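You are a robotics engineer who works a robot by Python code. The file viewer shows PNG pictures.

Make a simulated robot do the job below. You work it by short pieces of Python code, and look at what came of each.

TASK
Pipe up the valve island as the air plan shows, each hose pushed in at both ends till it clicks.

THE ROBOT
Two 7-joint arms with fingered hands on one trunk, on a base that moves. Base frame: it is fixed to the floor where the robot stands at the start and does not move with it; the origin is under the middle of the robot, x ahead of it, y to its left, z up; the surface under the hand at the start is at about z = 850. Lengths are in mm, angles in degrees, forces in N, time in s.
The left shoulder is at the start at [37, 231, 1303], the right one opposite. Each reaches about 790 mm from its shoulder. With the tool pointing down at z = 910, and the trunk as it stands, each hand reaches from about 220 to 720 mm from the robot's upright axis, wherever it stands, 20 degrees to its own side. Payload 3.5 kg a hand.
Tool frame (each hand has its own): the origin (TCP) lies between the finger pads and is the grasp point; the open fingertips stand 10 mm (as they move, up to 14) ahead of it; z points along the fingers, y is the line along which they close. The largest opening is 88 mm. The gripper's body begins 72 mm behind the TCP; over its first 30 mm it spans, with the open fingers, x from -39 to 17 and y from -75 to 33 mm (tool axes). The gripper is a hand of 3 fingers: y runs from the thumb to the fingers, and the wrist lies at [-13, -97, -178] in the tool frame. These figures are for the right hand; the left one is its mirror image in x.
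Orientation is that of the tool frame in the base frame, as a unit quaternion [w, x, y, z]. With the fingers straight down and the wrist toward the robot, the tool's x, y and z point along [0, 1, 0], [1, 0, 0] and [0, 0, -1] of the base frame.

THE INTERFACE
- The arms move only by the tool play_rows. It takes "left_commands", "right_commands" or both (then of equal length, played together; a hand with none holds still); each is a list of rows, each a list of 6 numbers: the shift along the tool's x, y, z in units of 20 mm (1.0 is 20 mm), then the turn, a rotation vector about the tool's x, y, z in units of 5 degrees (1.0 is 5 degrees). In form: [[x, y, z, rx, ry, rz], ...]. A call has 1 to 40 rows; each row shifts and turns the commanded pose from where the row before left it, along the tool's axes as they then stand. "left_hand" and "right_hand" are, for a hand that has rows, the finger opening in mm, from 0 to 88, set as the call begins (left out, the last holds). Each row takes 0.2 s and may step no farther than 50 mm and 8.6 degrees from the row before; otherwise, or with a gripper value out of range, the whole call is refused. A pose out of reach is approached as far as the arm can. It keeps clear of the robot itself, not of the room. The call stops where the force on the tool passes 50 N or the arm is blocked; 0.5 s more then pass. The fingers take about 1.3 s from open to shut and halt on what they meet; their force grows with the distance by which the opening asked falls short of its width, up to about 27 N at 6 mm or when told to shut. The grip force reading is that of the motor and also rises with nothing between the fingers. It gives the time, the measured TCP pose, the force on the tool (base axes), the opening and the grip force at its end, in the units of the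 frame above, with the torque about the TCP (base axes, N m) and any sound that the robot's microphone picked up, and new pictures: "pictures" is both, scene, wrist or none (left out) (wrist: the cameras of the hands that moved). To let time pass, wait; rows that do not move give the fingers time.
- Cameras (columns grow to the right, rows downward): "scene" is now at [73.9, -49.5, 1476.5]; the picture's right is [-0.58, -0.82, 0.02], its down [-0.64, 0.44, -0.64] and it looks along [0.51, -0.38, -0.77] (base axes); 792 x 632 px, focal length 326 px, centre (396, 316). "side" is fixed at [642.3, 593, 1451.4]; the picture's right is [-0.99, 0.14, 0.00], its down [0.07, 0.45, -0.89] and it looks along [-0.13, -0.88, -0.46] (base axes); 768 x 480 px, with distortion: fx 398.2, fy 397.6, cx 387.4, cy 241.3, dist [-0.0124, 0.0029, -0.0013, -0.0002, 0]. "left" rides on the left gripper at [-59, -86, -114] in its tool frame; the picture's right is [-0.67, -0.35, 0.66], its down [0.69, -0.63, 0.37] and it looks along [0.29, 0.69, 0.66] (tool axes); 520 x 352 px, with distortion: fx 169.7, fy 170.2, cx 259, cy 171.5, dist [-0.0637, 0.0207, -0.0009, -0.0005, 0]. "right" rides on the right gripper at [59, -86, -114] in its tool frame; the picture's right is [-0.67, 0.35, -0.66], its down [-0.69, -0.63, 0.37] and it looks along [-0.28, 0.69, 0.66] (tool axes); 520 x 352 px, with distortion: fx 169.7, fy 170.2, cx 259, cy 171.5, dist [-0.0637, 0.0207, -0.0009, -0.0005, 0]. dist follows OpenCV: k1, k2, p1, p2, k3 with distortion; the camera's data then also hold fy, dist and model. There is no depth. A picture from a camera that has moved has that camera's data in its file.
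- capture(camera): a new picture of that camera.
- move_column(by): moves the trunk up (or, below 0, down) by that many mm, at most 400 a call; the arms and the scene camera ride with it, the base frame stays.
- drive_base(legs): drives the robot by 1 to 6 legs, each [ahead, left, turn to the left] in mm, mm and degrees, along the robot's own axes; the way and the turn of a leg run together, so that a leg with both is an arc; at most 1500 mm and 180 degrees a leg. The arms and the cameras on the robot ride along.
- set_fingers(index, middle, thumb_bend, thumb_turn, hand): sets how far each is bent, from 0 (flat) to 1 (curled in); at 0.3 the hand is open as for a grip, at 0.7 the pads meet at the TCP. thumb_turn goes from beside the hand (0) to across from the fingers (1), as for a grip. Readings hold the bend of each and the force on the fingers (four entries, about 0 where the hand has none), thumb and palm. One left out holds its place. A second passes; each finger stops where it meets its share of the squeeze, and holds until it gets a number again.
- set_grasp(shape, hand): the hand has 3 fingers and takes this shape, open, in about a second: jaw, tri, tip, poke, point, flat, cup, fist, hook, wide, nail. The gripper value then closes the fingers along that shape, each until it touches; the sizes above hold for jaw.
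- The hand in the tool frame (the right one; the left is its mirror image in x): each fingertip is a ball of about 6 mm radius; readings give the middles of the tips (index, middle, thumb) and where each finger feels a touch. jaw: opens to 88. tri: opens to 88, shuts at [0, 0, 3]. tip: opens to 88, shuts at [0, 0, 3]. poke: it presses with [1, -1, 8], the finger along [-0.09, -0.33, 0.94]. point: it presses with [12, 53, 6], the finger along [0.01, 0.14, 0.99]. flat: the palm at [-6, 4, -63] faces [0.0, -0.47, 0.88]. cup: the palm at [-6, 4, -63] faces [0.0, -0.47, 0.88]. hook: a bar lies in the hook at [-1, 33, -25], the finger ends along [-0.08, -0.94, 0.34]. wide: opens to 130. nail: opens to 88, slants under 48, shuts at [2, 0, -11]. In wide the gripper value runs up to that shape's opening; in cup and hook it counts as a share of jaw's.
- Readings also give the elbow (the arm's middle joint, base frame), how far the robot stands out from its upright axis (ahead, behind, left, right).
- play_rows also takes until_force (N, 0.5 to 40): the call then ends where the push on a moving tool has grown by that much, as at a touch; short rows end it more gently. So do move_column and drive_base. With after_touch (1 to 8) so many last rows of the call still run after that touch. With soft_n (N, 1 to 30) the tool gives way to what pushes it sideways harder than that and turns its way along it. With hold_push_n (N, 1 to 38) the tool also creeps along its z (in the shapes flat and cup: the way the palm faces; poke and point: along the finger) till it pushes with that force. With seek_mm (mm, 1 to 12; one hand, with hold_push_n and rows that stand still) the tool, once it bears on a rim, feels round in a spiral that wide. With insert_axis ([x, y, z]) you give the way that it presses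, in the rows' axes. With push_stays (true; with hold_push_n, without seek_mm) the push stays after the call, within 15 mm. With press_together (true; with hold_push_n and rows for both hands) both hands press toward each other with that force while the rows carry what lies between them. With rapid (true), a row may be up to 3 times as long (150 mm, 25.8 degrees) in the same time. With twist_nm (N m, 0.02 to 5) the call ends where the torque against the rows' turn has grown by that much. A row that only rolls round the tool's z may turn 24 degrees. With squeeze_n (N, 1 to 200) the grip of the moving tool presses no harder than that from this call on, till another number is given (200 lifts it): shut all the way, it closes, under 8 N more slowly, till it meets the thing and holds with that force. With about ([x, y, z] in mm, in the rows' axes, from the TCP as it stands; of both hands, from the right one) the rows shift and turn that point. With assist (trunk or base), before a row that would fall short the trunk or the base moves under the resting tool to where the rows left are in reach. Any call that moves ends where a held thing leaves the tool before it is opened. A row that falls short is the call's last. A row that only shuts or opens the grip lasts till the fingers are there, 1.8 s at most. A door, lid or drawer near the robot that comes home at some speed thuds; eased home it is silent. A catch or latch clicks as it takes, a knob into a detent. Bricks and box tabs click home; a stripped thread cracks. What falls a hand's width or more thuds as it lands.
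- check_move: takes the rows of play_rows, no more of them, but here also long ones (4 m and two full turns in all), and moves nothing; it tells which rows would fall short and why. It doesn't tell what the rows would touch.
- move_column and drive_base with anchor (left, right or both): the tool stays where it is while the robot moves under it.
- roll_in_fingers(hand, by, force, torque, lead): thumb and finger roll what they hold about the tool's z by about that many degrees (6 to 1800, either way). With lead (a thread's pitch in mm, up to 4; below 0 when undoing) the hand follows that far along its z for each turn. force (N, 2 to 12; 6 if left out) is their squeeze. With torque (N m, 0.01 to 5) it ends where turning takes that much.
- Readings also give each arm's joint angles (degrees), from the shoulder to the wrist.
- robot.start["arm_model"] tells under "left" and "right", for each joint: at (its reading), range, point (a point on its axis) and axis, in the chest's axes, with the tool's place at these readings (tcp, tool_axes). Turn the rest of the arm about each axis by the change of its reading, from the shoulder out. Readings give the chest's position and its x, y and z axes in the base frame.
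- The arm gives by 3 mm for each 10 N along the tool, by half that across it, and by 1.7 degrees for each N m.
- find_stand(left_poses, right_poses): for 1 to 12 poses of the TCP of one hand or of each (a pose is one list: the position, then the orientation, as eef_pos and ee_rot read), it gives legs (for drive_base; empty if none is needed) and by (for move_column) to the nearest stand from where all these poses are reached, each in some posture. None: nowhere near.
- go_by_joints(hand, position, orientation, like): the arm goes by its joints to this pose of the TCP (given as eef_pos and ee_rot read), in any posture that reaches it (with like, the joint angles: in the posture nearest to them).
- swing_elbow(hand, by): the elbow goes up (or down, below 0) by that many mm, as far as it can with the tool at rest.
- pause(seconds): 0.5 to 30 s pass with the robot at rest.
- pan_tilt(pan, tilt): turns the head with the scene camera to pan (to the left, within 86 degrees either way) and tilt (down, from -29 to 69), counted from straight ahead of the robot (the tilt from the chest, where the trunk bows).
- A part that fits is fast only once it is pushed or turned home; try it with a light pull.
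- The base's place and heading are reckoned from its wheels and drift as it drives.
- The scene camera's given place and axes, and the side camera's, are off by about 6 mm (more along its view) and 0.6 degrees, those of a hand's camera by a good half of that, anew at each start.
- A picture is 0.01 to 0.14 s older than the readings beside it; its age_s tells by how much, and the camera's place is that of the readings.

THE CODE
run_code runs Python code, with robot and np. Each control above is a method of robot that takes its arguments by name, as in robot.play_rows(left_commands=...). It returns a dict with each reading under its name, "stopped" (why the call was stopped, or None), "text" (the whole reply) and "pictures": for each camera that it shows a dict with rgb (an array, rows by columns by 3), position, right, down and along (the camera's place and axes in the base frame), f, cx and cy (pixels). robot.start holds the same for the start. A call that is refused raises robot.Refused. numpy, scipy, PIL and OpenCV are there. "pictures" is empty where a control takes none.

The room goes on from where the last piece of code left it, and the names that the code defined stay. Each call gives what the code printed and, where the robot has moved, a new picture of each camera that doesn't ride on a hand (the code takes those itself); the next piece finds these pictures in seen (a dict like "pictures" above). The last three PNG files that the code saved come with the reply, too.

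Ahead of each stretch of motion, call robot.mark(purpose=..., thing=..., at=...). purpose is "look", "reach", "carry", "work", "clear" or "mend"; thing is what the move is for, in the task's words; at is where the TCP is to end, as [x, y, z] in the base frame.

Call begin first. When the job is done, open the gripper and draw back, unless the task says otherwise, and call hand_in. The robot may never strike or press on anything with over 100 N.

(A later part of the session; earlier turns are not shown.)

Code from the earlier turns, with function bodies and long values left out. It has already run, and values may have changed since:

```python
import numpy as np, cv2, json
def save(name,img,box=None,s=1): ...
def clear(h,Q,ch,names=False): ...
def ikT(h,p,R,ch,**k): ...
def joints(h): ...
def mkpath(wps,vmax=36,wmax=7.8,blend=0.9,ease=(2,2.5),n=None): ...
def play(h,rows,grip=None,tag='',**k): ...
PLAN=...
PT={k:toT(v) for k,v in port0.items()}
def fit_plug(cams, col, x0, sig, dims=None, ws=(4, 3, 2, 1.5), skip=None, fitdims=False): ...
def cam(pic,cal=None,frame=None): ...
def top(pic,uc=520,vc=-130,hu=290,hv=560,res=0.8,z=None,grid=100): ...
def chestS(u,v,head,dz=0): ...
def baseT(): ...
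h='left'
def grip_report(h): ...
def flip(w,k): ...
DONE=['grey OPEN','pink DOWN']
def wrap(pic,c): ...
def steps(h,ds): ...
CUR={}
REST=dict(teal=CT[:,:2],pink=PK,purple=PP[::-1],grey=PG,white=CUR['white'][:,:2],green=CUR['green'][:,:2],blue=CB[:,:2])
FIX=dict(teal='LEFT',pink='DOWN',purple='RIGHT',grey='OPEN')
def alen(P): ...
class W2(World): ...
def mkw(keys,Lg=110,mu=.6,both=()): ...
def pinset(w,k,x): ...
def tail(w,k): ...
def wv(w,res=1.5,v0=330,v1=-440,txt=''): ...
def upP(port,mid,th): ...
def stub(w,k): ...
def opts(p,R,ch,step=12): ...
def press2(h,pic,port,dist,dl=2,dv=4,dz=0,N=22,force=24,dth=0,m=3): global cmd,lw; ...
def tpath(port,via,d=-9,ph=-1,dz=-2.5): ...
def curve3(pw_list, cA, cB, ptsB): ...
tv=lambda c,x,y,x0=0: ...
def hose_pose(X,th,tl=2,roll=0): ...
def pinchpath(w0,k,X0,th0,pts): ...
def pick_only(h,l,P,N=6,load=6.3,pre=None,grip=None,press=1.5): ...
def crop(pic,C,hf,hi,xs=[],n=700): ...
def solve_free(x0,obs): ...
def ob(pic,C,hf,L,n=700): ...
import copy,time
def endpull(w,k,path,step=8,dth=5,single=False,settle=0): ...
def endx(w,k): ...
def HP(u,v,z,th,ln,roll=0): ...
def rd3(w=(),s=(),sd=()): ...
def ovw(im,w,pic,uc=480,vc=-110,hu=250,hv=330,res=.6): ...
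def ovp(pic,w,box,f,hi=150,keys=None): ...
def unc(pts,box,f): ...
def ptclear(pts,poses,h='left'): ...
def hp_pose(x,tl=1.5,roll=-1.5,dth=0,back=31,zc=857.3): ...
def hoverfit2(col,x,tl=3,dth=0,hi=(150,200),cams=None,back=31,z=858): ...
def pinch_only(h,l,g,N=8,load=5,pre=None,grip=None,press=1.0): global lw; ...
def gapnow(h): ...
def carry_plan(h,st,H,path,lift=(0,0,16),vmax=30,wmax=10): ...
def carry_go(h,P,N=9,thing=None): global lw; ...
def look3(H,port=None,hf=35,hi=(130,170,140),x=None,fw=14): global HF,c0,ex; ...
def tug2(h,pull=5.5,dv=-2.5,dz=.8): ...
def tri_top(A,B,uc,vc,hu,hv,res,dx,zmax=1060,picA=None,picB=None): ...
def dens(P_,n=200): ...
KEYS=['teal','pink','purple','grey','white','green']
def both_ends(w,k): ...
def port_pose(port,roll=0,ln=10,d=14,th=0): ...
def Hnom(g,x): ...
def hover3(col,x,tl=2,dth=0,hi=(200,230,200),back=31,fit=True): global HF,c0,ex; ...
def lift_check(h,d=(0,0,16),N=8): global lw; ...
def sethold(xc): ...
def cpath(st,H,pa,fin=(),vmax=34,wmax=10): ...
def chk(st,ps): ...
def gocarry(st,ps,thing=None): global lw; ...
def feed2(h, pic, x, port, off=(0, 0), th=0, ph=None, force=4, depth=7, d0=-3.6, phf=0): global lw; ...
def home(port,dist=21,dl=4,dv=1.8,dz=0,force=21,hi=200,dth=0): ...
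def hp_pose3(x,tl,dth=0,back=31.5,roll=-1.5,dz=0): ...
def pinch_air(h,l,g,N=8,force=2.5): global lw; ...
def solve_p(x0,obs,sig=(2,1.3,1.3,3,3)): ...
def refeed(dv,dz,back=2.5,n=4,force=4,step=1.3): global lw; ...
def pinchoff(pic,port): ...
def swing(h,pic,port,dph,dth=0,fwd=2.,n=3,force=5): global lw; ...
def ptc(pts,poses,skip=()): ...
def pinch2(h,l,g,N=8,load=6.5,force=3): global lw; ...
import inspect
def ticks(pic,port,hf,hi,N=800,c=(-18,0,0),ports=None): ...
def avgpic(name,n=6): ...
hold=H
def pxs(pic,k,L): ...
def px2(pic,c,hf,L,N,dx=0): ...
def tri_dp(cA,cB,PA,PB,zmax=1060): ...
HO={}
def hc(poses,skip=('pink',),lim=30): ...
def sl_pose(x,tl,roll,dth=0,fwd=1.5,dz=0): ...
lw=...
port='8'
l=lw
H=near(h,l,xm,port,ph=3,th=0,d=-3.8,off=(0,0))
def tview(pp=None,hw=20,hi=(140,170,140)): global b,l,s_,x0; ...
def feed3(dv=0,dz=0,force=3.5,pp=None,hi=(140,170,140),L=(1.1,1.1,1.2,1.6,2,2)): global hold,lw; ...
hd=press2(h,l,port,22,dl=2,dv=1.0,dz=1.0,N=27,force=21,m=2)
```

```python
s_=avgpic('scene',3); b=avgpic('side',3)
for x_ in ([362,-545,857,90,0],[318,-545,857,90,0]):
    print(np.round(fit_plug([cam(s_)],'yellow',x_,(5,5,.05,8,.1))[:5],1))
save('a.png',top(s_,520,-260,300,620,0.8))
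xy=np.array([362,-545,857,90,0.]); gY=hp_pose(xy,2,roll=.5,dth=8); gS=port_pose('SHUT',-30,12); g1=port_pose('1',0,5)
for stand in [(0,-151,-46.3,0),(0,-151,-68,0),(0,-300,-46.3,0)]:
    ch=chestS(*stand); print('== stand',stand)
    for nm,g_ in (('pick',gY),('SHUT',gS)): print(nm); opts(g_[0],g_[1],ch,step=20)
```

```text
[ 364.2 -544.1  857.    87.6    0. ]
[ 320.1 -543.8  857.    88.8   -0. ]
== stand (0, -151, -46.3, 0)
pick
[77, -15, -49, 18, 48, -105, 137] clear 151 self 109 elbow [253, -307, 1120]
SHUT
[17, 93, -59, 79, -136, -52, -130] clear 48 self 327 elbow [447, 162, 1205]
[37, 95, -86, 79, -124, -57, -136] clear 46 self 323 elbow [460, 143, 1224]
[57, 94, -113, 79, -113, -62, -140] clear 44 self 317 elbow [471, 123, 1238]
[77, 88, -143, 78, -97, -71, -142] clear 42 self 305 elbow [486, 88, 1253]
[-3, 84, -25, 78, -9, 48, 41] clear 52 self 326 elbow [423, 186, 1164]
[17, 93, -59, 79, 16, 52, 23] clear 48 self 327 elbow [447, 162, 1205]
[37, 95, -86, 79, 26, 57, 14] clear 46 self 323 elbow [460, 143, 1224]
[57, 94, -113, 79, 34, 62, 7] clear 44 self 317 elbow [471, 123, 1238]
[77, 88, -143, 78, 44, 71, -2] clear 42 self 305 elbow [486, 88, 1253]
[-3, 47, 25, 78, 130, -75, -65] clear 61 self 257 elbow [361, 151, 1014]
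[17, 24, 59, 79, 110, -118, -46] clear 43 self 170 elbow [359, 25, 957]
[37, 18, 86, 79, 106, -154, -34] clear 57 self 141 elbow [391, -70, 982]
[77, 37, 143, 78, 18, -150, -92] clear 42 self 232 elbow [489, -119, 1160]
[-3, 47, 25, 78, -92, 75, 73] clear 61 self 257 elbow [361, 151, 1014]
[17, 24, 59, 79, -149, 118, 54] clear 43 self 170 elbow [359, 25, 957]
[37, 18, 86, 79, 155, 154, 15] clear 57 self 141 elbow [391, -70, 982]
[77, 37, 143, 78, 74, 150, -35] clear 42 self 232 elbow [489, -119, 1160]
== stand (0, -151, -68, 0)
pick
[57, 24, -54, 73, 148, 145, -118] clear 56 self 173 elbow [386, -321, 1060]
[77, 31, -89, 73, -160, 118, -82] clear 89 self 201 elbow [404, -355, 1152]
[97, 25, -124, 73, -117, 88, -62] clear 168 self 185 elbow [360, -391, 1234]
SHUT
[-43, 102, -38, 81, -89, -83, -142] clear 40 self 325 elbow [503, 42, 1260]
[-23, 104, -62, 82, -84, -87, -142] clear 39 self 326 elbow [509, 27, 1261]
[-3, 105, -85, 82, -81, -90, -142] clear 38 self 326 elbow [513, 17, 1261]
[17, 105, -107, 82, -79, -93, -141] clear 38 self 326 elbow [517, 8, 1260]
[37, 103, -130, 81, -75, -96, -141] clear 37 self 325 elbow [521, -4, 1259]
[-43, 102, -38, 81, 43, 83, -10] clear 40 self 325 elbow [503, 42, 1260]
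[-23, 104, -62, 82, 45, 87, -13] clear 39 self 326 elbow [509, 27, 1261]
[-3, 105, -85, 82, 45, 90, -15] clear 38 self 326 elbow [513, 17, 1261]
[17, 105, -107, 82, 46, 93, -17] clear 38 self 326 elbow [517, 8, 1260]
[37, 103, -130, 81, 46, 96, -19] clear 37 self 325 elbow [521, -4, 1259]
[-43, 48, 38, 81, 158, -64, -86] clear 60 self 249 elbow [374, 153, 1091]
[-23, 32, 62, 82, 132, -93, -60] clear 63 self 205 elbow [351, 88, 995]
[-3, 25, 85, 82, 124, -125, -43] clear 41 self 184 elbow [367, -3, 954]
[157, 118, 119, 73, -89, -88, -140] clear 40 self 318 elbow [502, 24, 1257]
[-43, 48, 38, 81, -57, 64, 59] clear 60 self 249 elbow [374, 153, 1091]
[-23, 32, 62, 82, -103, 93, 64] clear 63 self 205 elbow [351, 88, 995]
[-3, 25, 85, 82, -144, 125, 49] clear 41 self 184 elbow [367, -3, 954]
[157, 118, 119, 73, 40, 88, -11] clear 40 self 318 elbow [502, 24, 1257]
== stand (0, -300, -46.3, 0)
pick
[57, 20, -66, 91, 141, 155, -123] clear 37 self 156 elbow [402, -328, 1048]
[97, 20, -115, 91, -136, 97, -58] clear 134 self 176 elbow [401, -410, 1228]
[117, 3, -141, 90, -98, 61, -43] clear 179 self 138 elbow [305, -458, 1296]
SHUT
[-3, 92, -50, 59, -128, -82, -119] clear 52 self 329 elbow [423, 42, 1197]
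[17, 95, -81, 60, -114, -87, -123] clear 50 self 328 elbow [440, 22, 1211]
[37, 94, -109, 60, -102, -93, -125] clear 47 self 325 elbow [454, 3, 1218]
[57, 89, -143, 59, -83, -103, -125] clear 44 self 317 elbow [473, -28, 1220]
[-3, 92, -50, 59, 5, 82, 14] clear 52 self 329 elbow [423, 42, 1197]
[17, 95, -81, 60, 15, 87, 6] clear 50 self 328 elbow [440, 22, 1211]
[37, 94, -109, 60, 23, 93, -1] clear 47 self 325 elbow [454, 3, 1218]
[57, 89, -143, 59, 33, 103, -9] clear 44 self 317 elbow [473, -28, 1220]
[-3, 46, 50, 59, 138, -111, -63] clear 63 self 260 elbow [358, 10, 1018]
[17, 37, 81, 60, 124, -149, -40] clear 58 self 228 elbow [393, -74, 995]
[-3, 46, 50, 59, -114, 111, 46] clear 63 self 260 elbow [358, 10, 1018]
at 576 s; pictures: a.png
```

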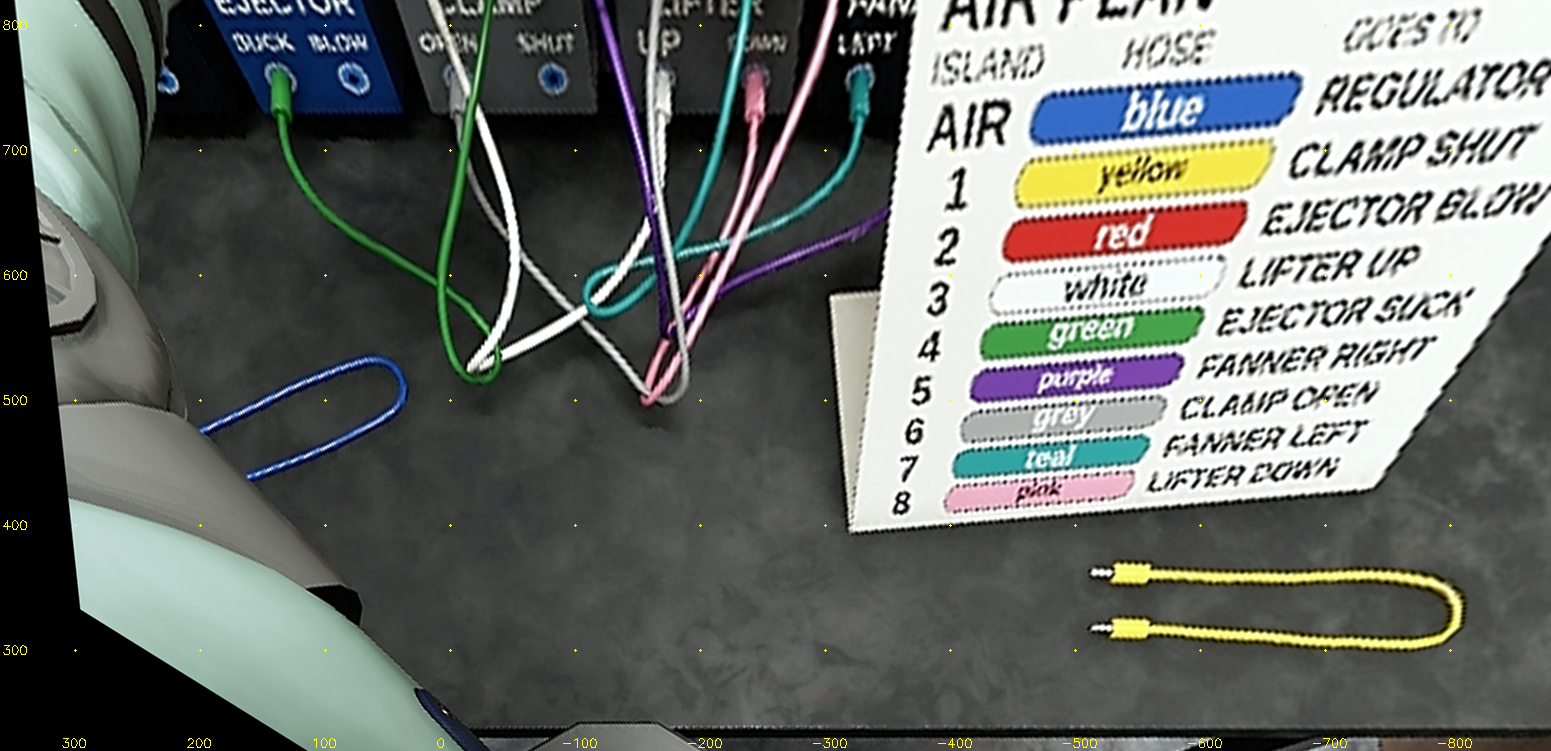

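```python
xy=np.array([364.2,-544.1,857,87.6,0.]); xyo=np.array([320.1,-543.8,857,88.8,0.])
gY=hp_pose(xy,2,roll=.5,dth=6)
def sols(g,ch,step=10,cmin=15,smin=60):
    Q=ikT(h,g[0],g[1],ch,q1s=np.arange(-63,168,step*1.))
    if not len(Q): return Q
    a,b_,s=clear(h,Q,ch); return Q[(a>cmin)&(s>smin)]
for hd in (-70,-46,-20,0,20):
  for v in (-200,-350,-500,-650,-800):
    Q=sols(gY,chestS(0,v,hd),step=14)
    A=[q.round().astype(int).tolist() for q in Q if q[5]>0]; B=[q.round().astype(int).tolist() for q in Q if q[5]<0]
    print(hd,v,'A',A[::2],'\n      B',B[::2])
```

```text
-70 -200 A [[49, 34, -54, 93, 139, 157, -124], [91, 39, -114, 93, -137, 98, -58]] 
      B []
-70 -350 A [[91, 51, -123, 126, -151, 101, -36]] 
      B [[77, 57, -106, 127, 95, -118, -152], [105, 39, -140, 125, 89, -80, -154]]
-70 -500 A [] 
      B []
-70 -650 A [] 
      B []
-70 -800 A [[105, 132, 135, 135, 103, 93, -36], [133, 127, 105, 134, 103, 104, -33], [161, 127, 76, 134, 104, 112, -31]] 
      B [[105, 132, 135, 135, -21, -93, -160], [133, 127, 105, 134, -12, -104, -148], [161, 127, 76, 134, -3, -112, -138]]
-46 -200 A [[63, 2, -57, 60, 149, 130, -120], [105, -1, -132, 60, -103, 76, -71]] 
      B [[63, 2, -57, 60, 63, -130, 154], [91, 7, -106, 60, 100, -98, 159]]
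-46 -350 A [[91, 29, -110, 106, -152, 106, -60], [119, 6, -142, 104, -111, 58, -30]] 
      B []
-46 -500 A [[105, 29, -139, 134, -153, 88, -20]] 
      B [[77, 49, -110, 135, 87, -125, -154], [105, 29, -139, 134, 79, -88, -149]]
-46 -650 A [] 
      B []
-46 -800 A [] 
      B []
-20 -200 A [] 
      B []
-20 -350 A [[63, 1, -73, 80, 153, 131, -122], [105, -3, -116, 80, -131, 84, -68]] 
      B [[63, 1, -73, 80, 69, -131, 154], [91, 2, -102, 80, 89, -103, 161], [119, -12, -131, 79, 108, -63, 156]]
-20 -500 A [[35, 18, -59, 115, 114, 153, -157], [63, 28, -85, 116, 157, 136, -110], [119, 4, -135, 114, -135, 66, -31]] 
      B [[35, 18, -59, 115, 63, -153, 152]]
-20 -650 A [[21, 46, -55, 138, 132, 136, -142], [49, 56, -84, 138, 151, 128, -109]] 
      B [[21, 46, -55, 138, 53, -136, 140], [49, 56, -84, 138, 62, -128, 163]]
-20 -800 A [] 
      B []
0 -200 A [] 
      B []
0 -350 A [[91, -20, -98, 58, -156, 95, -98]] 
      B [[77, -20, -84, 58, 66, -106, 135]]
0 -500 A [[49, 6, -70, 100, 139, 132, -142], [105, 3, -115, 100, -148, 83, -67]] 
      B [[49, 6, -70, 100, 55, -132, 134], [77, 10, -93, 100, 73, -114, 153], [105, 3, -115, 100, 80, -83, 161]]
0 -650 A [[35, 31, -61, 124, 141, 126, -148], [119, 8, -142, 123, -159, 64, -29]] 
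      B [[35, 31, -61, 124, 50, -126, 121], [63, 38, -88, 124, 60, -114, 144], [91, 32, -116, 124, 62, -94, 161]]
0 -800 A [[7, 42, -29, 132, 157, 103, -162]] 
      B [[7, 42, -29, 132, 41, -103, 82], [35, 66, -64, 134, 44, -93, 112], [63, 69, -97, 134, 41, -85, 130], [91, 60, -130, 133, 36, -77, 151]]
20 -200 A [] 
      B []
20 -350 A [] 
      B []
20 -500 A [[105, -12, -109, 85, -147, 77, -82]] 
      B [[63, -8, -81, 85, 54, -111, 122], [91, -9, -100, 85, 71, -91, 137], [119, -18, -118, 84, 82, -62, 145]]
20 -650 A [[49, 16, -71, 109, 156, 111, -145], [119, 0, -131, 108, -152, 56, -49]] 
      B [[49, 16, -71, 109, 48, -111, 107], [77, 20, -95, 109, 58, -96, 129], [105, 11, -120, 108, 60, -71, 149]]
20 -800 A [] 
      B [[21, 21, -35, 116, 39, -102, 62], [49, 44, -69, 118, 48, -89, 94], [77, 46, -100, 118, 47, -75, 116], [105, 32, -133, 117, 38, -58, 146]]
at 576 s; pictures: none, as the robot has not moved
```

```python
for nm,g_ in (('SHUT',port_pose('SHUT',-30,12)),('1',port_pose('1',0,5))):
  print(nm)
  for hd in (-70,-46,-20,0,20):
    for v in (-400,-250,-100,50,200):
        Q=sols(g_,chestS(0,v,hd),step=12)
        B=[q.round().astype(int).tolist() for q in Q if q[5]<0 and q[4]>0]
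        if B: print(hd,v,B[::2])
```

```text
SHUT
-70 -250 [[-39, 39, 58, 65, 156, -96, -76], [-15, 33, 92, 65, 137, -133, -48]]
-70 -100 [[-39, 45, 40, 86, 147, -60, -79], [-15, 27, 67, 87, 123, -97, -53], [9, 22, 93, 87, 118, -138, -35]]
-70 50 [[-27, 59, 20, 90, 139, -33, -77], [-3, 26, 53, 92, 103, -82, -48], [21, 14, 80, 93, 95, -118, -43], [45, 16, 108, 92, 87, -150, -42]]
-70 200 [[9, 33, 30, 82, 89, -59, -45], [33, 11, 69, 83, 72, -97, -52], [57, 9, 102, 84, 54, -115, -66], [81, 25, 139, 83, 18, -113, -98]]
-46 -400 [[9, 61, 76, 19, 124, -140, -67]]
-46 -250 [[-15, 63, 17, 67, 161, -75, -84], [9, 35, 61, 68, 124, -122, -50]]
-46 -100 [[9, 32, 36, 81, 112, -89, -53], [33, 14, 73, 82, 98, -133, -43], [81, 31, 142, 81, 14, -141, -97]]
-46 50 [[21, 56, -18, 77, 125, -37, -66], [33, 10, 48, 78, 82, -98, -52], [57, 0, 89, 79, 60, -122, -63], [81, 8, 128, 78, 24, -122, -91]]
-46 200 [[45, 42, -34, 57, 118, -31, -63], [57, -1, 67, 57, 50, -84, -70], [81, 1, 122, 57, 14, -88, -96]]
-20 -250 [[45, 25, 47, 45, 98, -120, -62], [69, 20, 112, 46, 37, -137, -77]]
-20 -100 [[45, 39, -26, 52, 134, -64, -75], [57, 3, 66, 53, 66, -114, -67], [81, 5, 124, 53, 13, -116, -92]]
-20 50 [[69, -3, 75, 34, 40, -86, -83]]
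1
-70 -250 [[-51, 55, 84, 53, 148, -134, -48]]
-70 -100 [[-51, 52, 72, 85, 140, -107, -37], [-27, 47, 85, 85, 141, -146, -11]]
-70 50 [[93, 143, -117, 98, 153, -56, -57], [-39, 59, 60, 98, 126, -95, -20], [-15, 49, 67, 98, 126, -130, -3]]
-70 200 [[57, 121, -85, 99, 156, -37, -51], [81, 122, -104, 99, 146, -40, -43], [105, 124, -122, 98, 137, -45, -35], [129, 129, -137, 97, 127, -55, -27], [153, 142, -144, 96, 115, -74, -16], [-39, 87, 38, 95, 124, -61, -19], [-15, 69, 37, 96, 113, -89, -6], [9, 48, 49, 98, 110, -130, 8], [81, 28, 104, 99, 19, -156, -56]]
-46 -250 [[141, 132, -144, 57, 160, -100, -67], [-39, 85, 38, 59, 160, -100, -62], [-15, 72, 50, 61, 142, -126, -41]]
-46 -100 [[129, 122, -144, 83, 157, -69, -62], [-27, 88, 29, 81, 146, -81, -46], [-3, 66, 38, 83, 130, -114, -24]]
-46 50 [[21, 95, -23, 89, 138, -63, -35], [45, 102, -55, 90, 147, -55, -44], [69, 103, -83, 91, 151, -52, -49], [93, 103, -110, 91, 154, -49, -53], [21, 56, 23, 89, 115, -117, -7]]
-46 200 [[45, 66, -22, 80, 111, -84, -9], [69, 81, -68, 82, 128, -57, -22], [93, 82, -104, 82, 144, -44, -36], [45, 32, 22, 80, 91, -129, -1], [69, 6, 68, 82, 50, -151, -24]]
-20 -250 [[57, 72, -37, 42, 149, -108, -56], [81, 36, 98, 43, 19, -151, -64]]
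-20 -100 [[57, 63, -33, 62, 132, -96, -38], [81, 73, -85, 63, 159, -74, -58], [81, 12, 85, 63, 38, -159, -46]]
-20 50 [[69, 49, -44, 60, 123, -86, -30], [93, 57, -98, 60, 159, -61, -51], [81, -1, 73, 60, 32, -138, -44]]
-20 200 [[81, 21, -31, 31, 102, -87, -32], [81, 6, 31, 31, 49, -103, -37]]
at 576 s; pictures: none, as the robot has not moved
```

```python
RNG=np.array(robot.start['arm_model']['left']['range'])
def marg(Q): return np.minimum(Q-RNG[:,0],RNG[:,1]-Q).min(1)
def route(poses,chs,br=-1,step=5,show=True,dmax=28,q0=None):
    Ls=[]
    for g_,ch in zip(poses,chs):
        Q=ikT(h,g_[0],g_[1],ch,q1s=np.arange(-63,168,step*1.))
        if len(Q): Q=Q[Q[:,5]*br>0]
        if not len(Q): print('no IK at',len(Ls),g_[0].round()); return None
        a,b_,s=clear(h,Q,ch); sc=np.minimum.reduce([marg(Q),np.abs(Q[:,5])-5,a*.8,(s-40)*.5,Q[:,3]-15]); Ls.append((Q,sc))
    best=Ls[0][1].copy(); cost=np.zeros(len(best)); bp=[]
    if q0 is not None: best[np.abs(Ls[0][0]-q0).max(1)>15]=-999
    for i in range(1,len(Ls)):
        D=np.abs(Ls[i-1][0][:,None]-Ls[i][0][None]).max(2); M=np.where(D<dmax,np.minimum(best[:,None],Ls[i][1][None]),-999); Cc=cost[:,None]+D**2
        j=(np.minimum(M,22)*1e4-Cc).argmax(0); ar=np.arange(len(j)); best=M[j,ar]; cost=Cc[j,ar]; bp.append(j)
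        if best.max()<-900: print('breaks at',i,poses[i][0].round()); return None
    j=(np.minimum(best,22)*1e4-cost).argmax(); sc=best[j]; out=[Ls[-1][0][j]]
    for i in range(len(Ls)-2,-1,-1): j=bp[i][j]; out.append(Ls[i][0][j])
    out=np.array(out[::-1]); print('margin',round(sc),out[0].round().astype(int).tolist(),out[len(out)//2].round().astype(int).tolist(),out[-1].round().astype(int).tolist()); return out
gS=port_pose('SHUT',-28,12)
wY=[gY,HP(360,-560,950,92,2),HP(345,-350,1000,75,3),HP(380,-100,1020,45,5),HP(480,70,1010,15,8,-10),HP(600,50,965,0,12,-28),HP(625,-40,922,0,12,-28),gS]
pY=[gY]+mkpath(wY,vmax=22,wmax=4,ease=(1,1))
for stand in [(0,-151,-46.3,-60),(0,-151,-46.3,-120),(0,-230,-46.3,0),(0,-230,-46.3,-80),(0,-300,-30,-60),(0,-151,-60,-60)]:
    print(stand,end=' '); route(pY,[chestS(*stand)]*len(pY))
```

```text
(0, -151, -46.3, -60) no IK at 17 [ 353. -293. 1005.]
(0, -151, -46.3, -120) no IK at 17 [ 353. -293. 1005.]
(0, -230, -46.3, 0) no IK at 14 [ 347. -357.  998.]
(0, -230, -46.3, -80) no IK at 14 [ 347. -357.  998.]
(0, -300, -30, -60) no IK at 14 [ 347. -357.  998.]
(0, -151, -60, -60) no IK at 14 [ 347. -357.  998.]
at 576 s; pictures: none, as the robot has not moved
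```

```python
def bestB(g_,ch,br=-1,step=12):
    Q=ikT(h,g_[0],g_[1],ch,q1s=np.arange(-63,168,step*1.))
    if len(Q): Q=Q[(Q[:,5]*br>0)&(Q[:,2]<30)]
    if not len(Q): return None,-99
    a,b_,s=clear(h,Q,ch); sc=np.minimum.reduce([marg(Q),np.abs(Q[:,5])-5,a*.8,(s-40)*.5,Q[:,3]-15]); j=sc.argmax(); return Q[j],sc[j]
ch=chestS(0,-230,-46.3,-40)
for th in (90,70,50,30,10):
    print('th',th)
    for u in (350,450,550):
        o=[]
        for v in (100,-50,-200,-350,-500,-600):
            q,sc=bestB(HP(u,v,1000,th,2),ch); o.append('      --      ' if q is None else '%3d(%4d,%4d)'%(sc,q[4],q[6]))
        print(' u',u,' '.join(o))
```

```text
th 90
 u 350       --             --             --             --        14( 124, 157)  22( 131, 148)
 u 450       --             --             --         7(  98, 164)  17( 113, 149)  29( 119, 140)
 u 550       --         3(  73,  93)  10(  86, 128)  23(  92, 143)  33( 101, 138)  41(  93, 127)
th 70
 u 350       --             --             --             --        17( 103, 154)  29( 107, 142)
 u 450       --             --             --         4( 102, 148)  33(  95, 138)  43(  97, 128)
 u 550       --             --         9(  81,  98)  21(  87, 116)  47(  88, 118)  48(  87, 108)
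th 50
 u 350   5( -62,-142)       --             --             --        21(  86, 139)  46(  91, 125)
 u 450       --             --             --         4(  96, 114)  30(  82, 118)  54(  84, 106)
 u 550       --             --        11(  88,  63)  21(  84,  84)  41(  82,  93)  46(  85,  85)
th 30
 u 350   5( -73,-152)       --             --             --        19(  85, 105)  42(  82, 100)
 u 450       --             --             --         5(  87,  78)  29(  80,  84)  52(  83,  80)
 u 550   6(-120,-115)   4( 158, -54)  14( 100,  20)  24(  88,  55)  34(  86,  64)  38(  99,  55)
th 10
 u 350   3( -91,-162)       --             --             --        21(  84,  72)  42(  82,  72)
 u 450       --             --             --        10(  92,  46)  32(  86,  54)  51(  90,  49)
 u 550  10(-128,-117)   7( 155, -57)  24( 114,   6)  30( 101,  23)  26( 108,  21)  28( 125,  11)
at 576 s; pictures: none, as the robot has not moved
```

```python
print(KEYS,list(CUR.keys()),list(REST.keys()),FIX)
print({k:np.array(v).shape for k,v in CUR.items()})
```

```text
['teal', 'pink', 'purple', 'grey', 'white', 'green'] ['teal', 'pink', 'purple', 'grey', 'white', 'green', 'yellow'] ['teal', 'pink', 'purple', 'grey', 'white', 'green', 'blue', 'yellow'] {'teal': 'LEFT', 'pink': 'DOWN', 'purple': 'RIGHT', 'grey': 'OPEN', 'white': 'UP', 'green': 'SUCK'}
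{'teal': (15, 3), 'pink': (14, 3), 'purple': (15, 3), 'grey': (14, 3), 'white': (13, 3), 'green': (14, 3), 'yellow': (15, 3)}
at 576 s; pictures: none, as the robot has not moved
```

```python
print(np.round(CUR['yellow']).astype(int).tolist()); print(np.round(REST['yellow']).astype(int).tolist()); print(np.round(REST['blue']).astype(int).tolist(),alen(REST['blue']),alen(CUR['yellow']))
import time
ims=[]
for which in (0,1):
    t0=time.time(); w=mkw(['yellow'],Lg=140,mu=.7)
    if which: flip(w,'yellow')
    x_=tail(w,'yellow'); print(x_.round())
    segs=[[(x_[0],x_[1],875,90,0),(355,-540,930,90,0),(355,-240,930,90,0)],[(400,-80,970,70,0),(490,70,1000,25,0)],[(600,60,965,0,5),(660,-30,920,0,5),(693,-91,903,0,0)]]
    row=[]
    for sg in segs:
        w=endpull(w,'yellow',sg); row.append(wv(w,res=1.8,v0=300,v1=-700,txt=str(which)))
    ims.append(np.hstack(row)); r_=w.rods['yellow']; print(r_.X[:2].round(),time.time()-t0)
save('a.png',np.vstack(ims))
```

```text
[[362, -561, 858], [360, -600, 854], [358, -660, 854], [361, -720, 854], [361, -760, 854], [356, -788, 854], [344, -803, 854], [330, -807, 854], [315, -801, 854], [308, -784, 854], [306, -752, 854], [309, -700, 854], [313, -640, 854], [316, -600, 854], [318, -561, 858]]
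[[362, -561], [360, -600], [358, -660], [361, -720], [361, -760], [356, -788], [344, -803], [330, -807], [315, -801], [308, -784], [306, -752], [309, -700], [313, -640], [316, -600], [318, -561]]
[[438, 318], [482, 291], [539, 257], [588, 228], [622, 206], [636, 192], [640, 176], [632, 160], [615, 154], [590, 163], [541, 192], [505, 219], [461, 250], [419, 282]] 523.9349617465189 520.8085236480301
[ 317. -548.  858.   87.]
[[ 580. -196.  859.]
 [ 568. -173.  858.]] 4.385635852813721
[ 363. -548.  858.   87.]
[[210. -78. 859.]
 [236. -83. 858.]] 4.258021593093872
at 576 s; pictures: a.png
```

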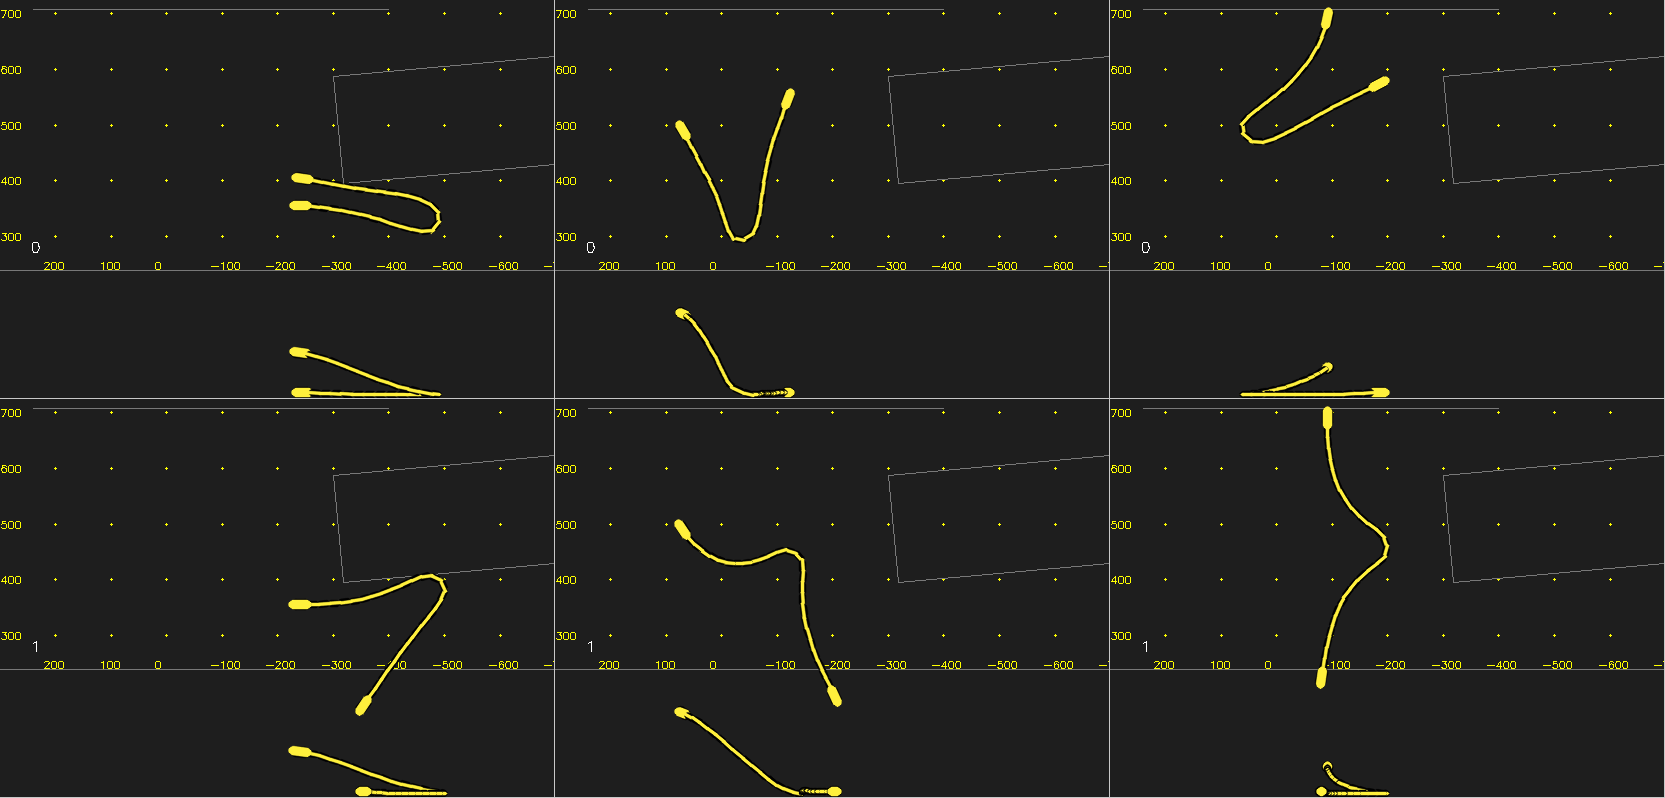

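```python
ims=[]
def side3(w,k,txt=''):
    X=w.rods[k].X; im=np.zeros((330,640,3),np.uint8)+30
    for j,(a,o,sg) in enumerate(((1,-300,-1),(0,150,1))):
        P=np.c_[j*320+sg*(X[:,a]-o)/2,(1480-X[:,2])/2].astype(np.int32); cv2.polylines(im,[P],False,(255,255,0),2); cv2.circle(im,tuple(P[0]),4,(255,0,0),-1)
    cv2.line(im,(0,315),(640,315),(120,120,120)); cv2.putText(im,txt,(5,15),0,.45,(255,255,255)); return im
for which in (0,1):
    w=mkw(['yellow'],Lg=140,mu=.7)
    if which: flip(w,'yellow')
    x_=tail(w,'yellow'); row=[]
    for z,ph in ((1050,10),(1200,20),(1350,20)):
        w=endpull(w,'yellow',[(x_[0],-545,z,90,ph)]); X=w.rods['yellow'].X; row.append(side3(w,'yellow','%d z%d end %s low %d'%(which,z,X[0].round(),X[:,2].min())))
    ims.append(np.hstack(row))
save('a.png',np.vstack(ims))
```

```text
at 576 s; pictures: a.png
```

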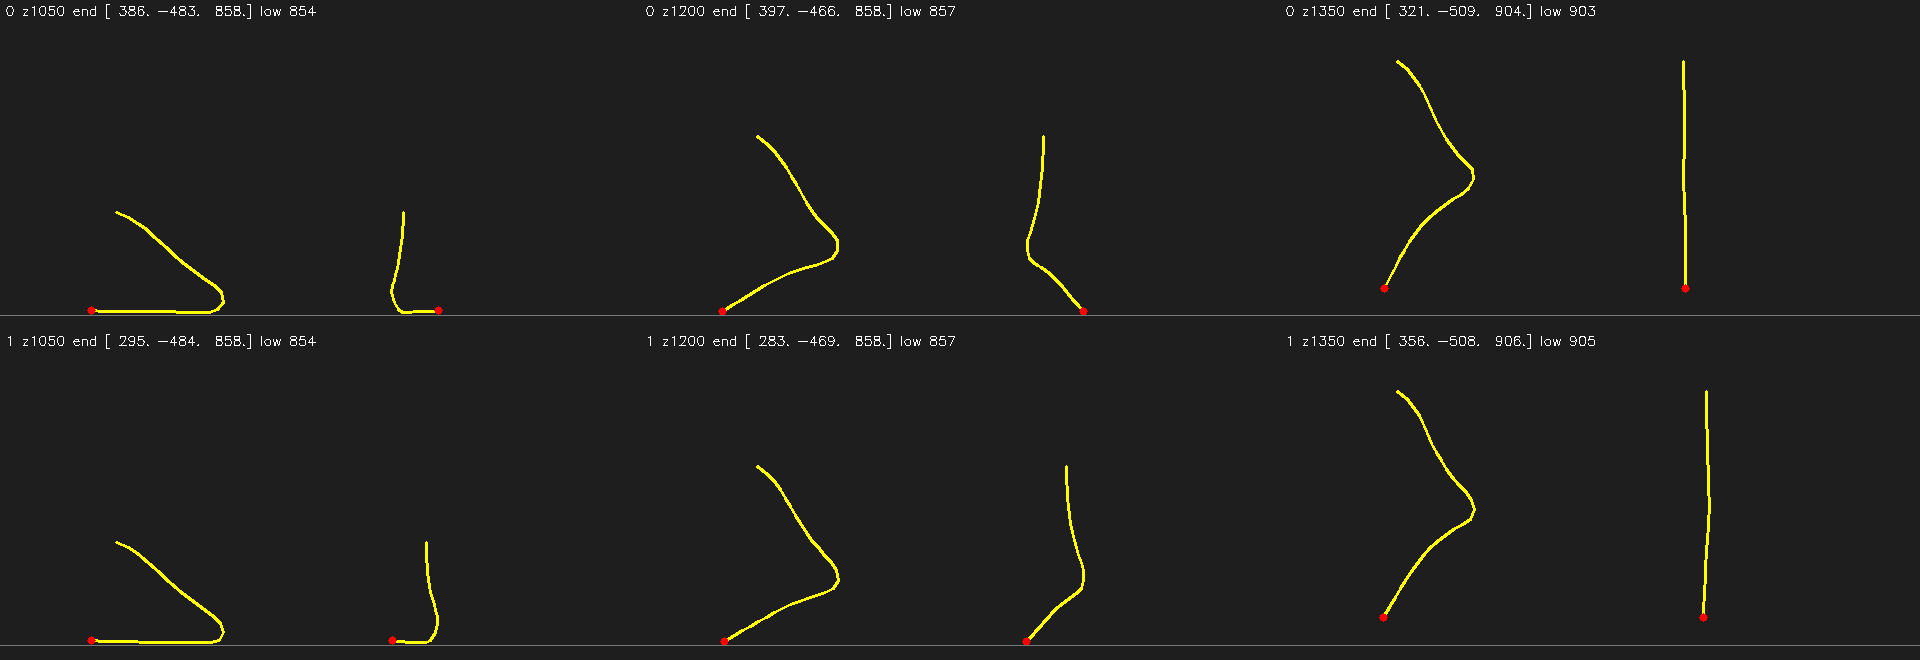

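```python
ex=[]; save('a.png',np.hstack([crop(s_,np.array([560,-40,900.]),240,200,[],900),crop(b,np.array([560,-40,900.]),240,200,[],900)]))
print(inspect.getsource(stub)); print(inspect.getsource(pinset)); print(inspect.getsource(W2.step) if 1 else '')
```

```text
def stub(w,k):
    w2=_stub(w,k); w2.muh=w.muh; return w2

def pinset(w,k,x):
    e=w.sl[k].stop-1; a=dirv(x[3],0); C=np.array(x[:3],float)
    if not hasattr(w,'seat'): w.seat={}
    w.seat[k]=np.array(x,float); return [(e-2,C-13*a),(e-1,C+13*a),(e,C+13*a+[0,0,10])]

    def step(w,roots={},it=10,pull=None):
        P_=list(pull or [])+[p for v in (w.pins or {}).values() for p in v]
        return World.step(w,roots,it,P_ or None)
at 576 s; pictures: a.png
```

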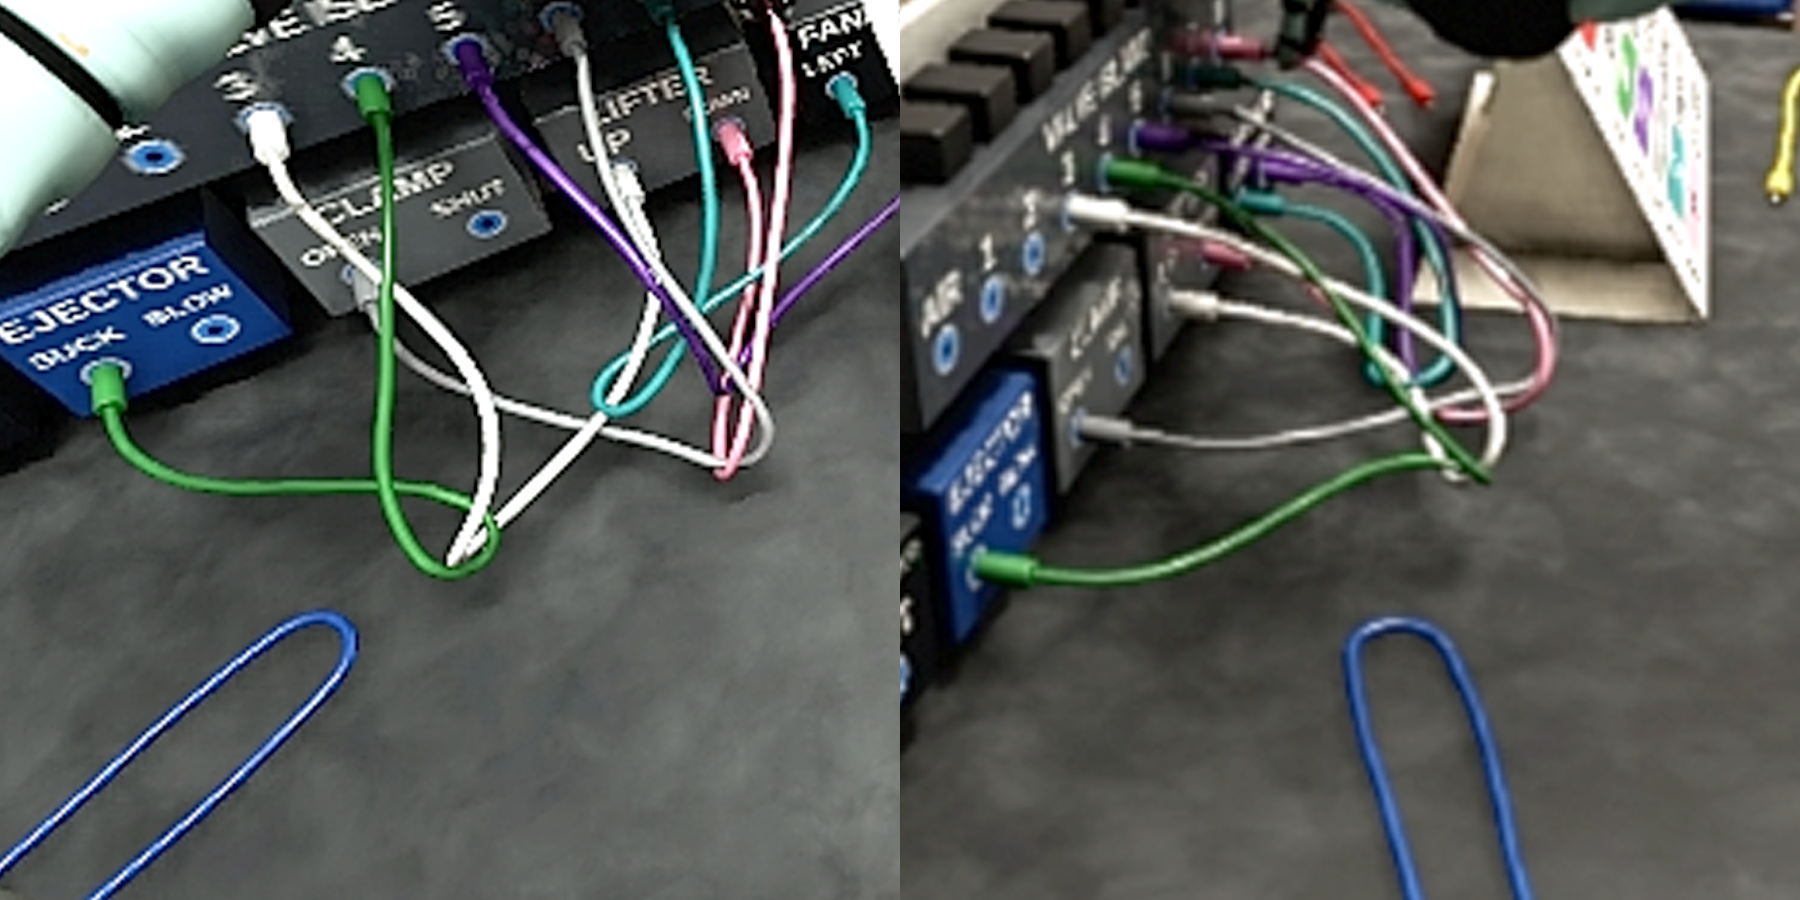

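```python
RAW2=dict(
green=([(378,115),(388,190),(386,300),(382,420),(388,510),(420,560),(460,572),(492,540),(470,505),(400,487),(300,488),(200,480),(135,455),(110,410)],[(1160,177),(1215,200),(1290,265),(1360,340),(1430,425),(1487,482),(1450,462),(1400,462),(1330,488),(1250,535),(1170,568),(1090,580),(1035,574)]),
white=([(275,165),(310,220),(390,290),(460,350),(490,420),(485,500),(455,562),(500,525),(570,455),(625,385),(650,320),(650,250),(630,205)],[(1125,214),(1200,230),(1300,272),(1390,310),(1460,355),(1497,420),(1480,468),(1452,480),(1430,440),(1400,380),(1350,338),(1280,317),(1218,308)]),
grey=([(372,315),(400,355),(470,392),(560,418),(650,445),(720,463),(765,440),(750,385),(690,310),(635,225),(592,130),(578,55)][::-1],[(1130,434),(1200,443),(1290,440),(1380,420),(1460,400),(1530,382),(1553,335),(1525,280),(1450,228),(1370,180),(1290,135),(1220,105)][::-1]))
for k,(A,B) in RAW2.items():
    HO[k]=tri_dp(cam(s_),cam(b),px2(s_,[560,-40,900],240,A,900),px2(b,[560,-40,900],240,B,900,900)); print(k,HO[k].round().astype(int).tolist(),round(alen(HO[k])))
HO.pop('pink')
print({k:np.round(CUR[k][[0,1,-2,-1]] if isinstance(CUR[k],np.ndarray) else np.array(CUR[k])[[0,1,-2,-1]]).tolist() for k in ('green','white')},{k:round(alen(CUR[k])) for k in CUR})
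bs=[np.array(fit_plug([cam(b)],'blue',x_,(6,6,.05,8,.1))[:5]) for x_ in ([434,293,857,107,0],[396,275,857,107,0])]; print(np.round(bs,1))
```

```text
green [[678, -82, 1030], [636, -75, 1017], [589, -55, 992], [545, -32, 962], [513, -18, 936], [492, -20, 916], [486, -31, 901], [499, -46, 895], [521, -42, 900], [550, -14, 901], [577, 30, 901], [613, 76, 897], [644, 102, 900], [678, 110, 904]] 527
white [[669, -33, 1029], [633, -39, 1019], [593, -58, 994], [558, -75, 972], [522, -75, 956], [491, -59, 939], [485, -33, 911], [511, -50, 887], [531, -92, 890], [555, -130, 895], [587, -155, 901], [636, -169, 902], [676, -169, 904]] 520
grey [[671, -182, 1029], [624, -173, 1017], [573, -172, 992], [528, -179, 965], [490, -190, 934], [474, -185, 906], [473, -160, 906], [517, -130, 886], [559, -92, 887], [599, -54, 891], [638, -28, 899], [672, -20, 903]] 523
{'green': [[681.0, 111.0, 903.0], [646.0, 107.0, 897.0], [300.0, 86.0, 856.0], [272.0, 95.0, 858.0]], 'white': [[681.0, -171.0, 903.0], [622.0, -169.0, 901.0], [640.0, -34.0, 1022.0], [681.0, -31.0, 1028.0]]} {'teal': 534, 'pink': 526, 'purple': 533, 'grey': 539, 'white': 531, 'green': 543, 'yellow': 521}
[[435.7 292.6 857.  110.3   0. ]
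 [398.1 271.5 857.  109.4   0. ]]
at 576 s; pictures: none, as the robot has not moved
```

```python
for k in ('green','white','grey'):
    P=HO[k][::-1].copy(); P[0]=PT[PLAN[k][1]]+[-27.5,0,0]; P[-1]=PT[PLAN[k][0]]+[-27.5,0,0]; CUR[k]=P
CUR['blue']=np.array([(440,281,858),(455,240,854),(476,195,854),(510,130,854),(533,78,854),(531,50,854),(510,37,854),(490,50,854),(462,105,854),(438,160,854),(415,220,854),(402,260,858)],float); print(alen(CUR['blue']))
t0=time.time(); WY=mkw(['green','white','grey','blue','yellow'],Lg=140,mu=.7,both=('green','white','grey')); flip(WY,'yellow'); print(time.time()-t0,tail(WY,'yellow').round())
def tryp(w0,k,segs,v0=380,v1=-560,res=2.):
    w=copy.deepcopy(w0); row=[]; umin=1e9
    for sg in segs:
        for q_ in sg:
            w=endpull(w,k,[q_]); umin=min(umin,w.rods[k].X[:,0].min())
        row.append(wv(w,res=res,v0=v0,v1=v1,txt=str(sg[-1])))
    X=w.rods[k].X; a=X[0]-X[1]; print('free end',((X[0]+X[1])/2).round(),round(np.degrees(np.arctan2(a[1],a[0]))),'umin',round(umin)); return w,np.hstack(row)
ims=[]
for segs in ([[(364,-540,880,90,0),(370,-520,1080,90,10),(370,-240,1080,90,10)],[(430,-60,1100,65,10),(520,110,1080,15,10)],[(610,80,980,0,5)],[(655,-20,925,0,5),(693,-91,903,0,0)]],
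             [[(364,-540,880,90,0),(375,-520,960,80,5),(385,-240,960,70,5)],[(440,-60,1000,55,5),(520,110,1020,15,10)],[(610,80,980,0,5)],[(655,-20,925,0,5),(693,-91,903,0,0)]]):
    t0=time.time(); w,im=tryp(WY,'yellow',segs); ims.append(im); print(time.time()-t0)
save('a.png',np.vstack(ims))
```

```text
531.6948020976582
0.9729917049407959 [ 363. -548.  858.   87.]
free end [ 372. -190.  858.] -126 umin 145
26.018792390823364
free end [242.  79. 858.] 163 umin 133
22.380819082260132
at 576 s; pictures: a.png
```

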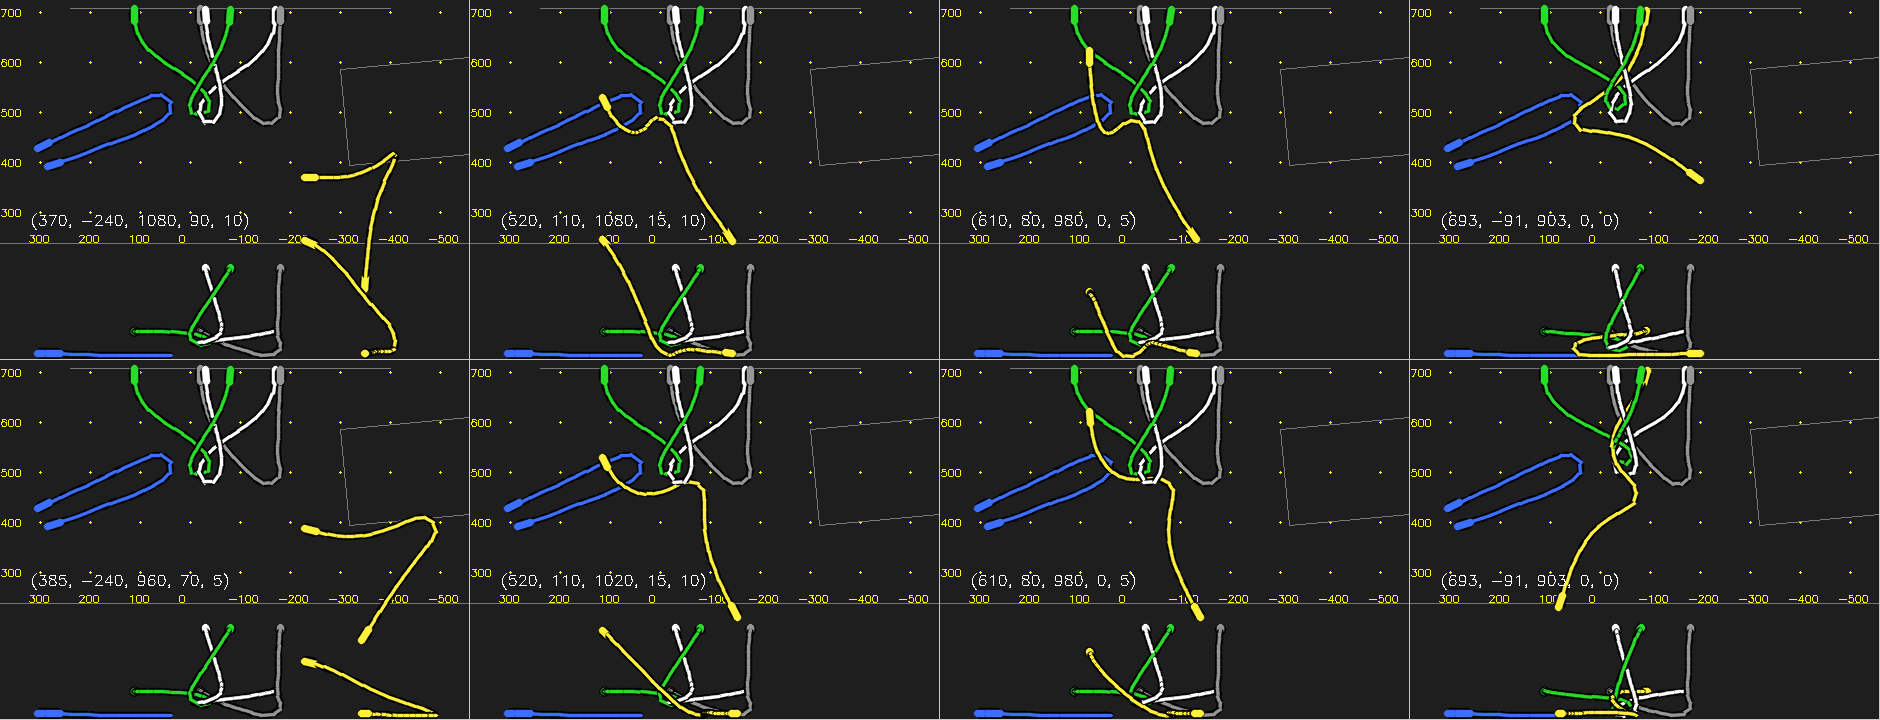

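```python
w=mkw(['yellow'],Lg=140,mu=.7); flip(w,'yellow'); wH=endpull(w,'yellow',[(364,-540,880,90,0),(360,-520,1300,90,15)])
def lay(wH,k,path):
    w=copy.deepcopy(wH); um=1e9
    for q_ in path: w=endpull(w,k,[q_],step=10); um=min(um,w.rods[k].X[:,0].min())
    return w,um
cands={'a':[(360,-240,1300,90,15),(350,-20,1290,60,15),(440,80,1150,30,10)],
       'b':[(360,-240,1300,90,15),(330,100,1290,70,15),(440,140,1150,30,10)],
       'c':[(360,-240,1300,90,15),(340,-120,1250,70,15),(440,40,1130,40,10)],
       'd':[(360,-240,1300,90,15),(380,50,1290,20,15),(470,110,1150,10,10)]}
ims=[]
for nm,pth in cands.items():
    w1,um=lay(wH,'yellow',pth); wf=copy.deepcopy(WY); Xk=w1.rods['yellow']; wf.rods['yellow']=Xk
    try:
        w2,im=tryp(wf,'yellow',[[pth[-1]],[(530,115,1060,10,10)],[(610,80,980,0,5)],[(655,-20,925,0,5),(693,-91,903,0,0)]]); ims.append(im); print(nm,um)
    except Exception as e: print(e); break
save('a.png',np.vstack(ims))
```

```text
free end [ 326. -150.  858.] -134 umin 267
a 241.38899359670182
free end [265. -46. 858.] -164 umin 190
b 189.8393431386301
free end [ 444. -216.  858.] -96 umin 279
c 262.61010866999754
free end [410. -82. 858.] -126 umin 341
d 237.43088523897316
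at 576 s; pictures: a.png
```

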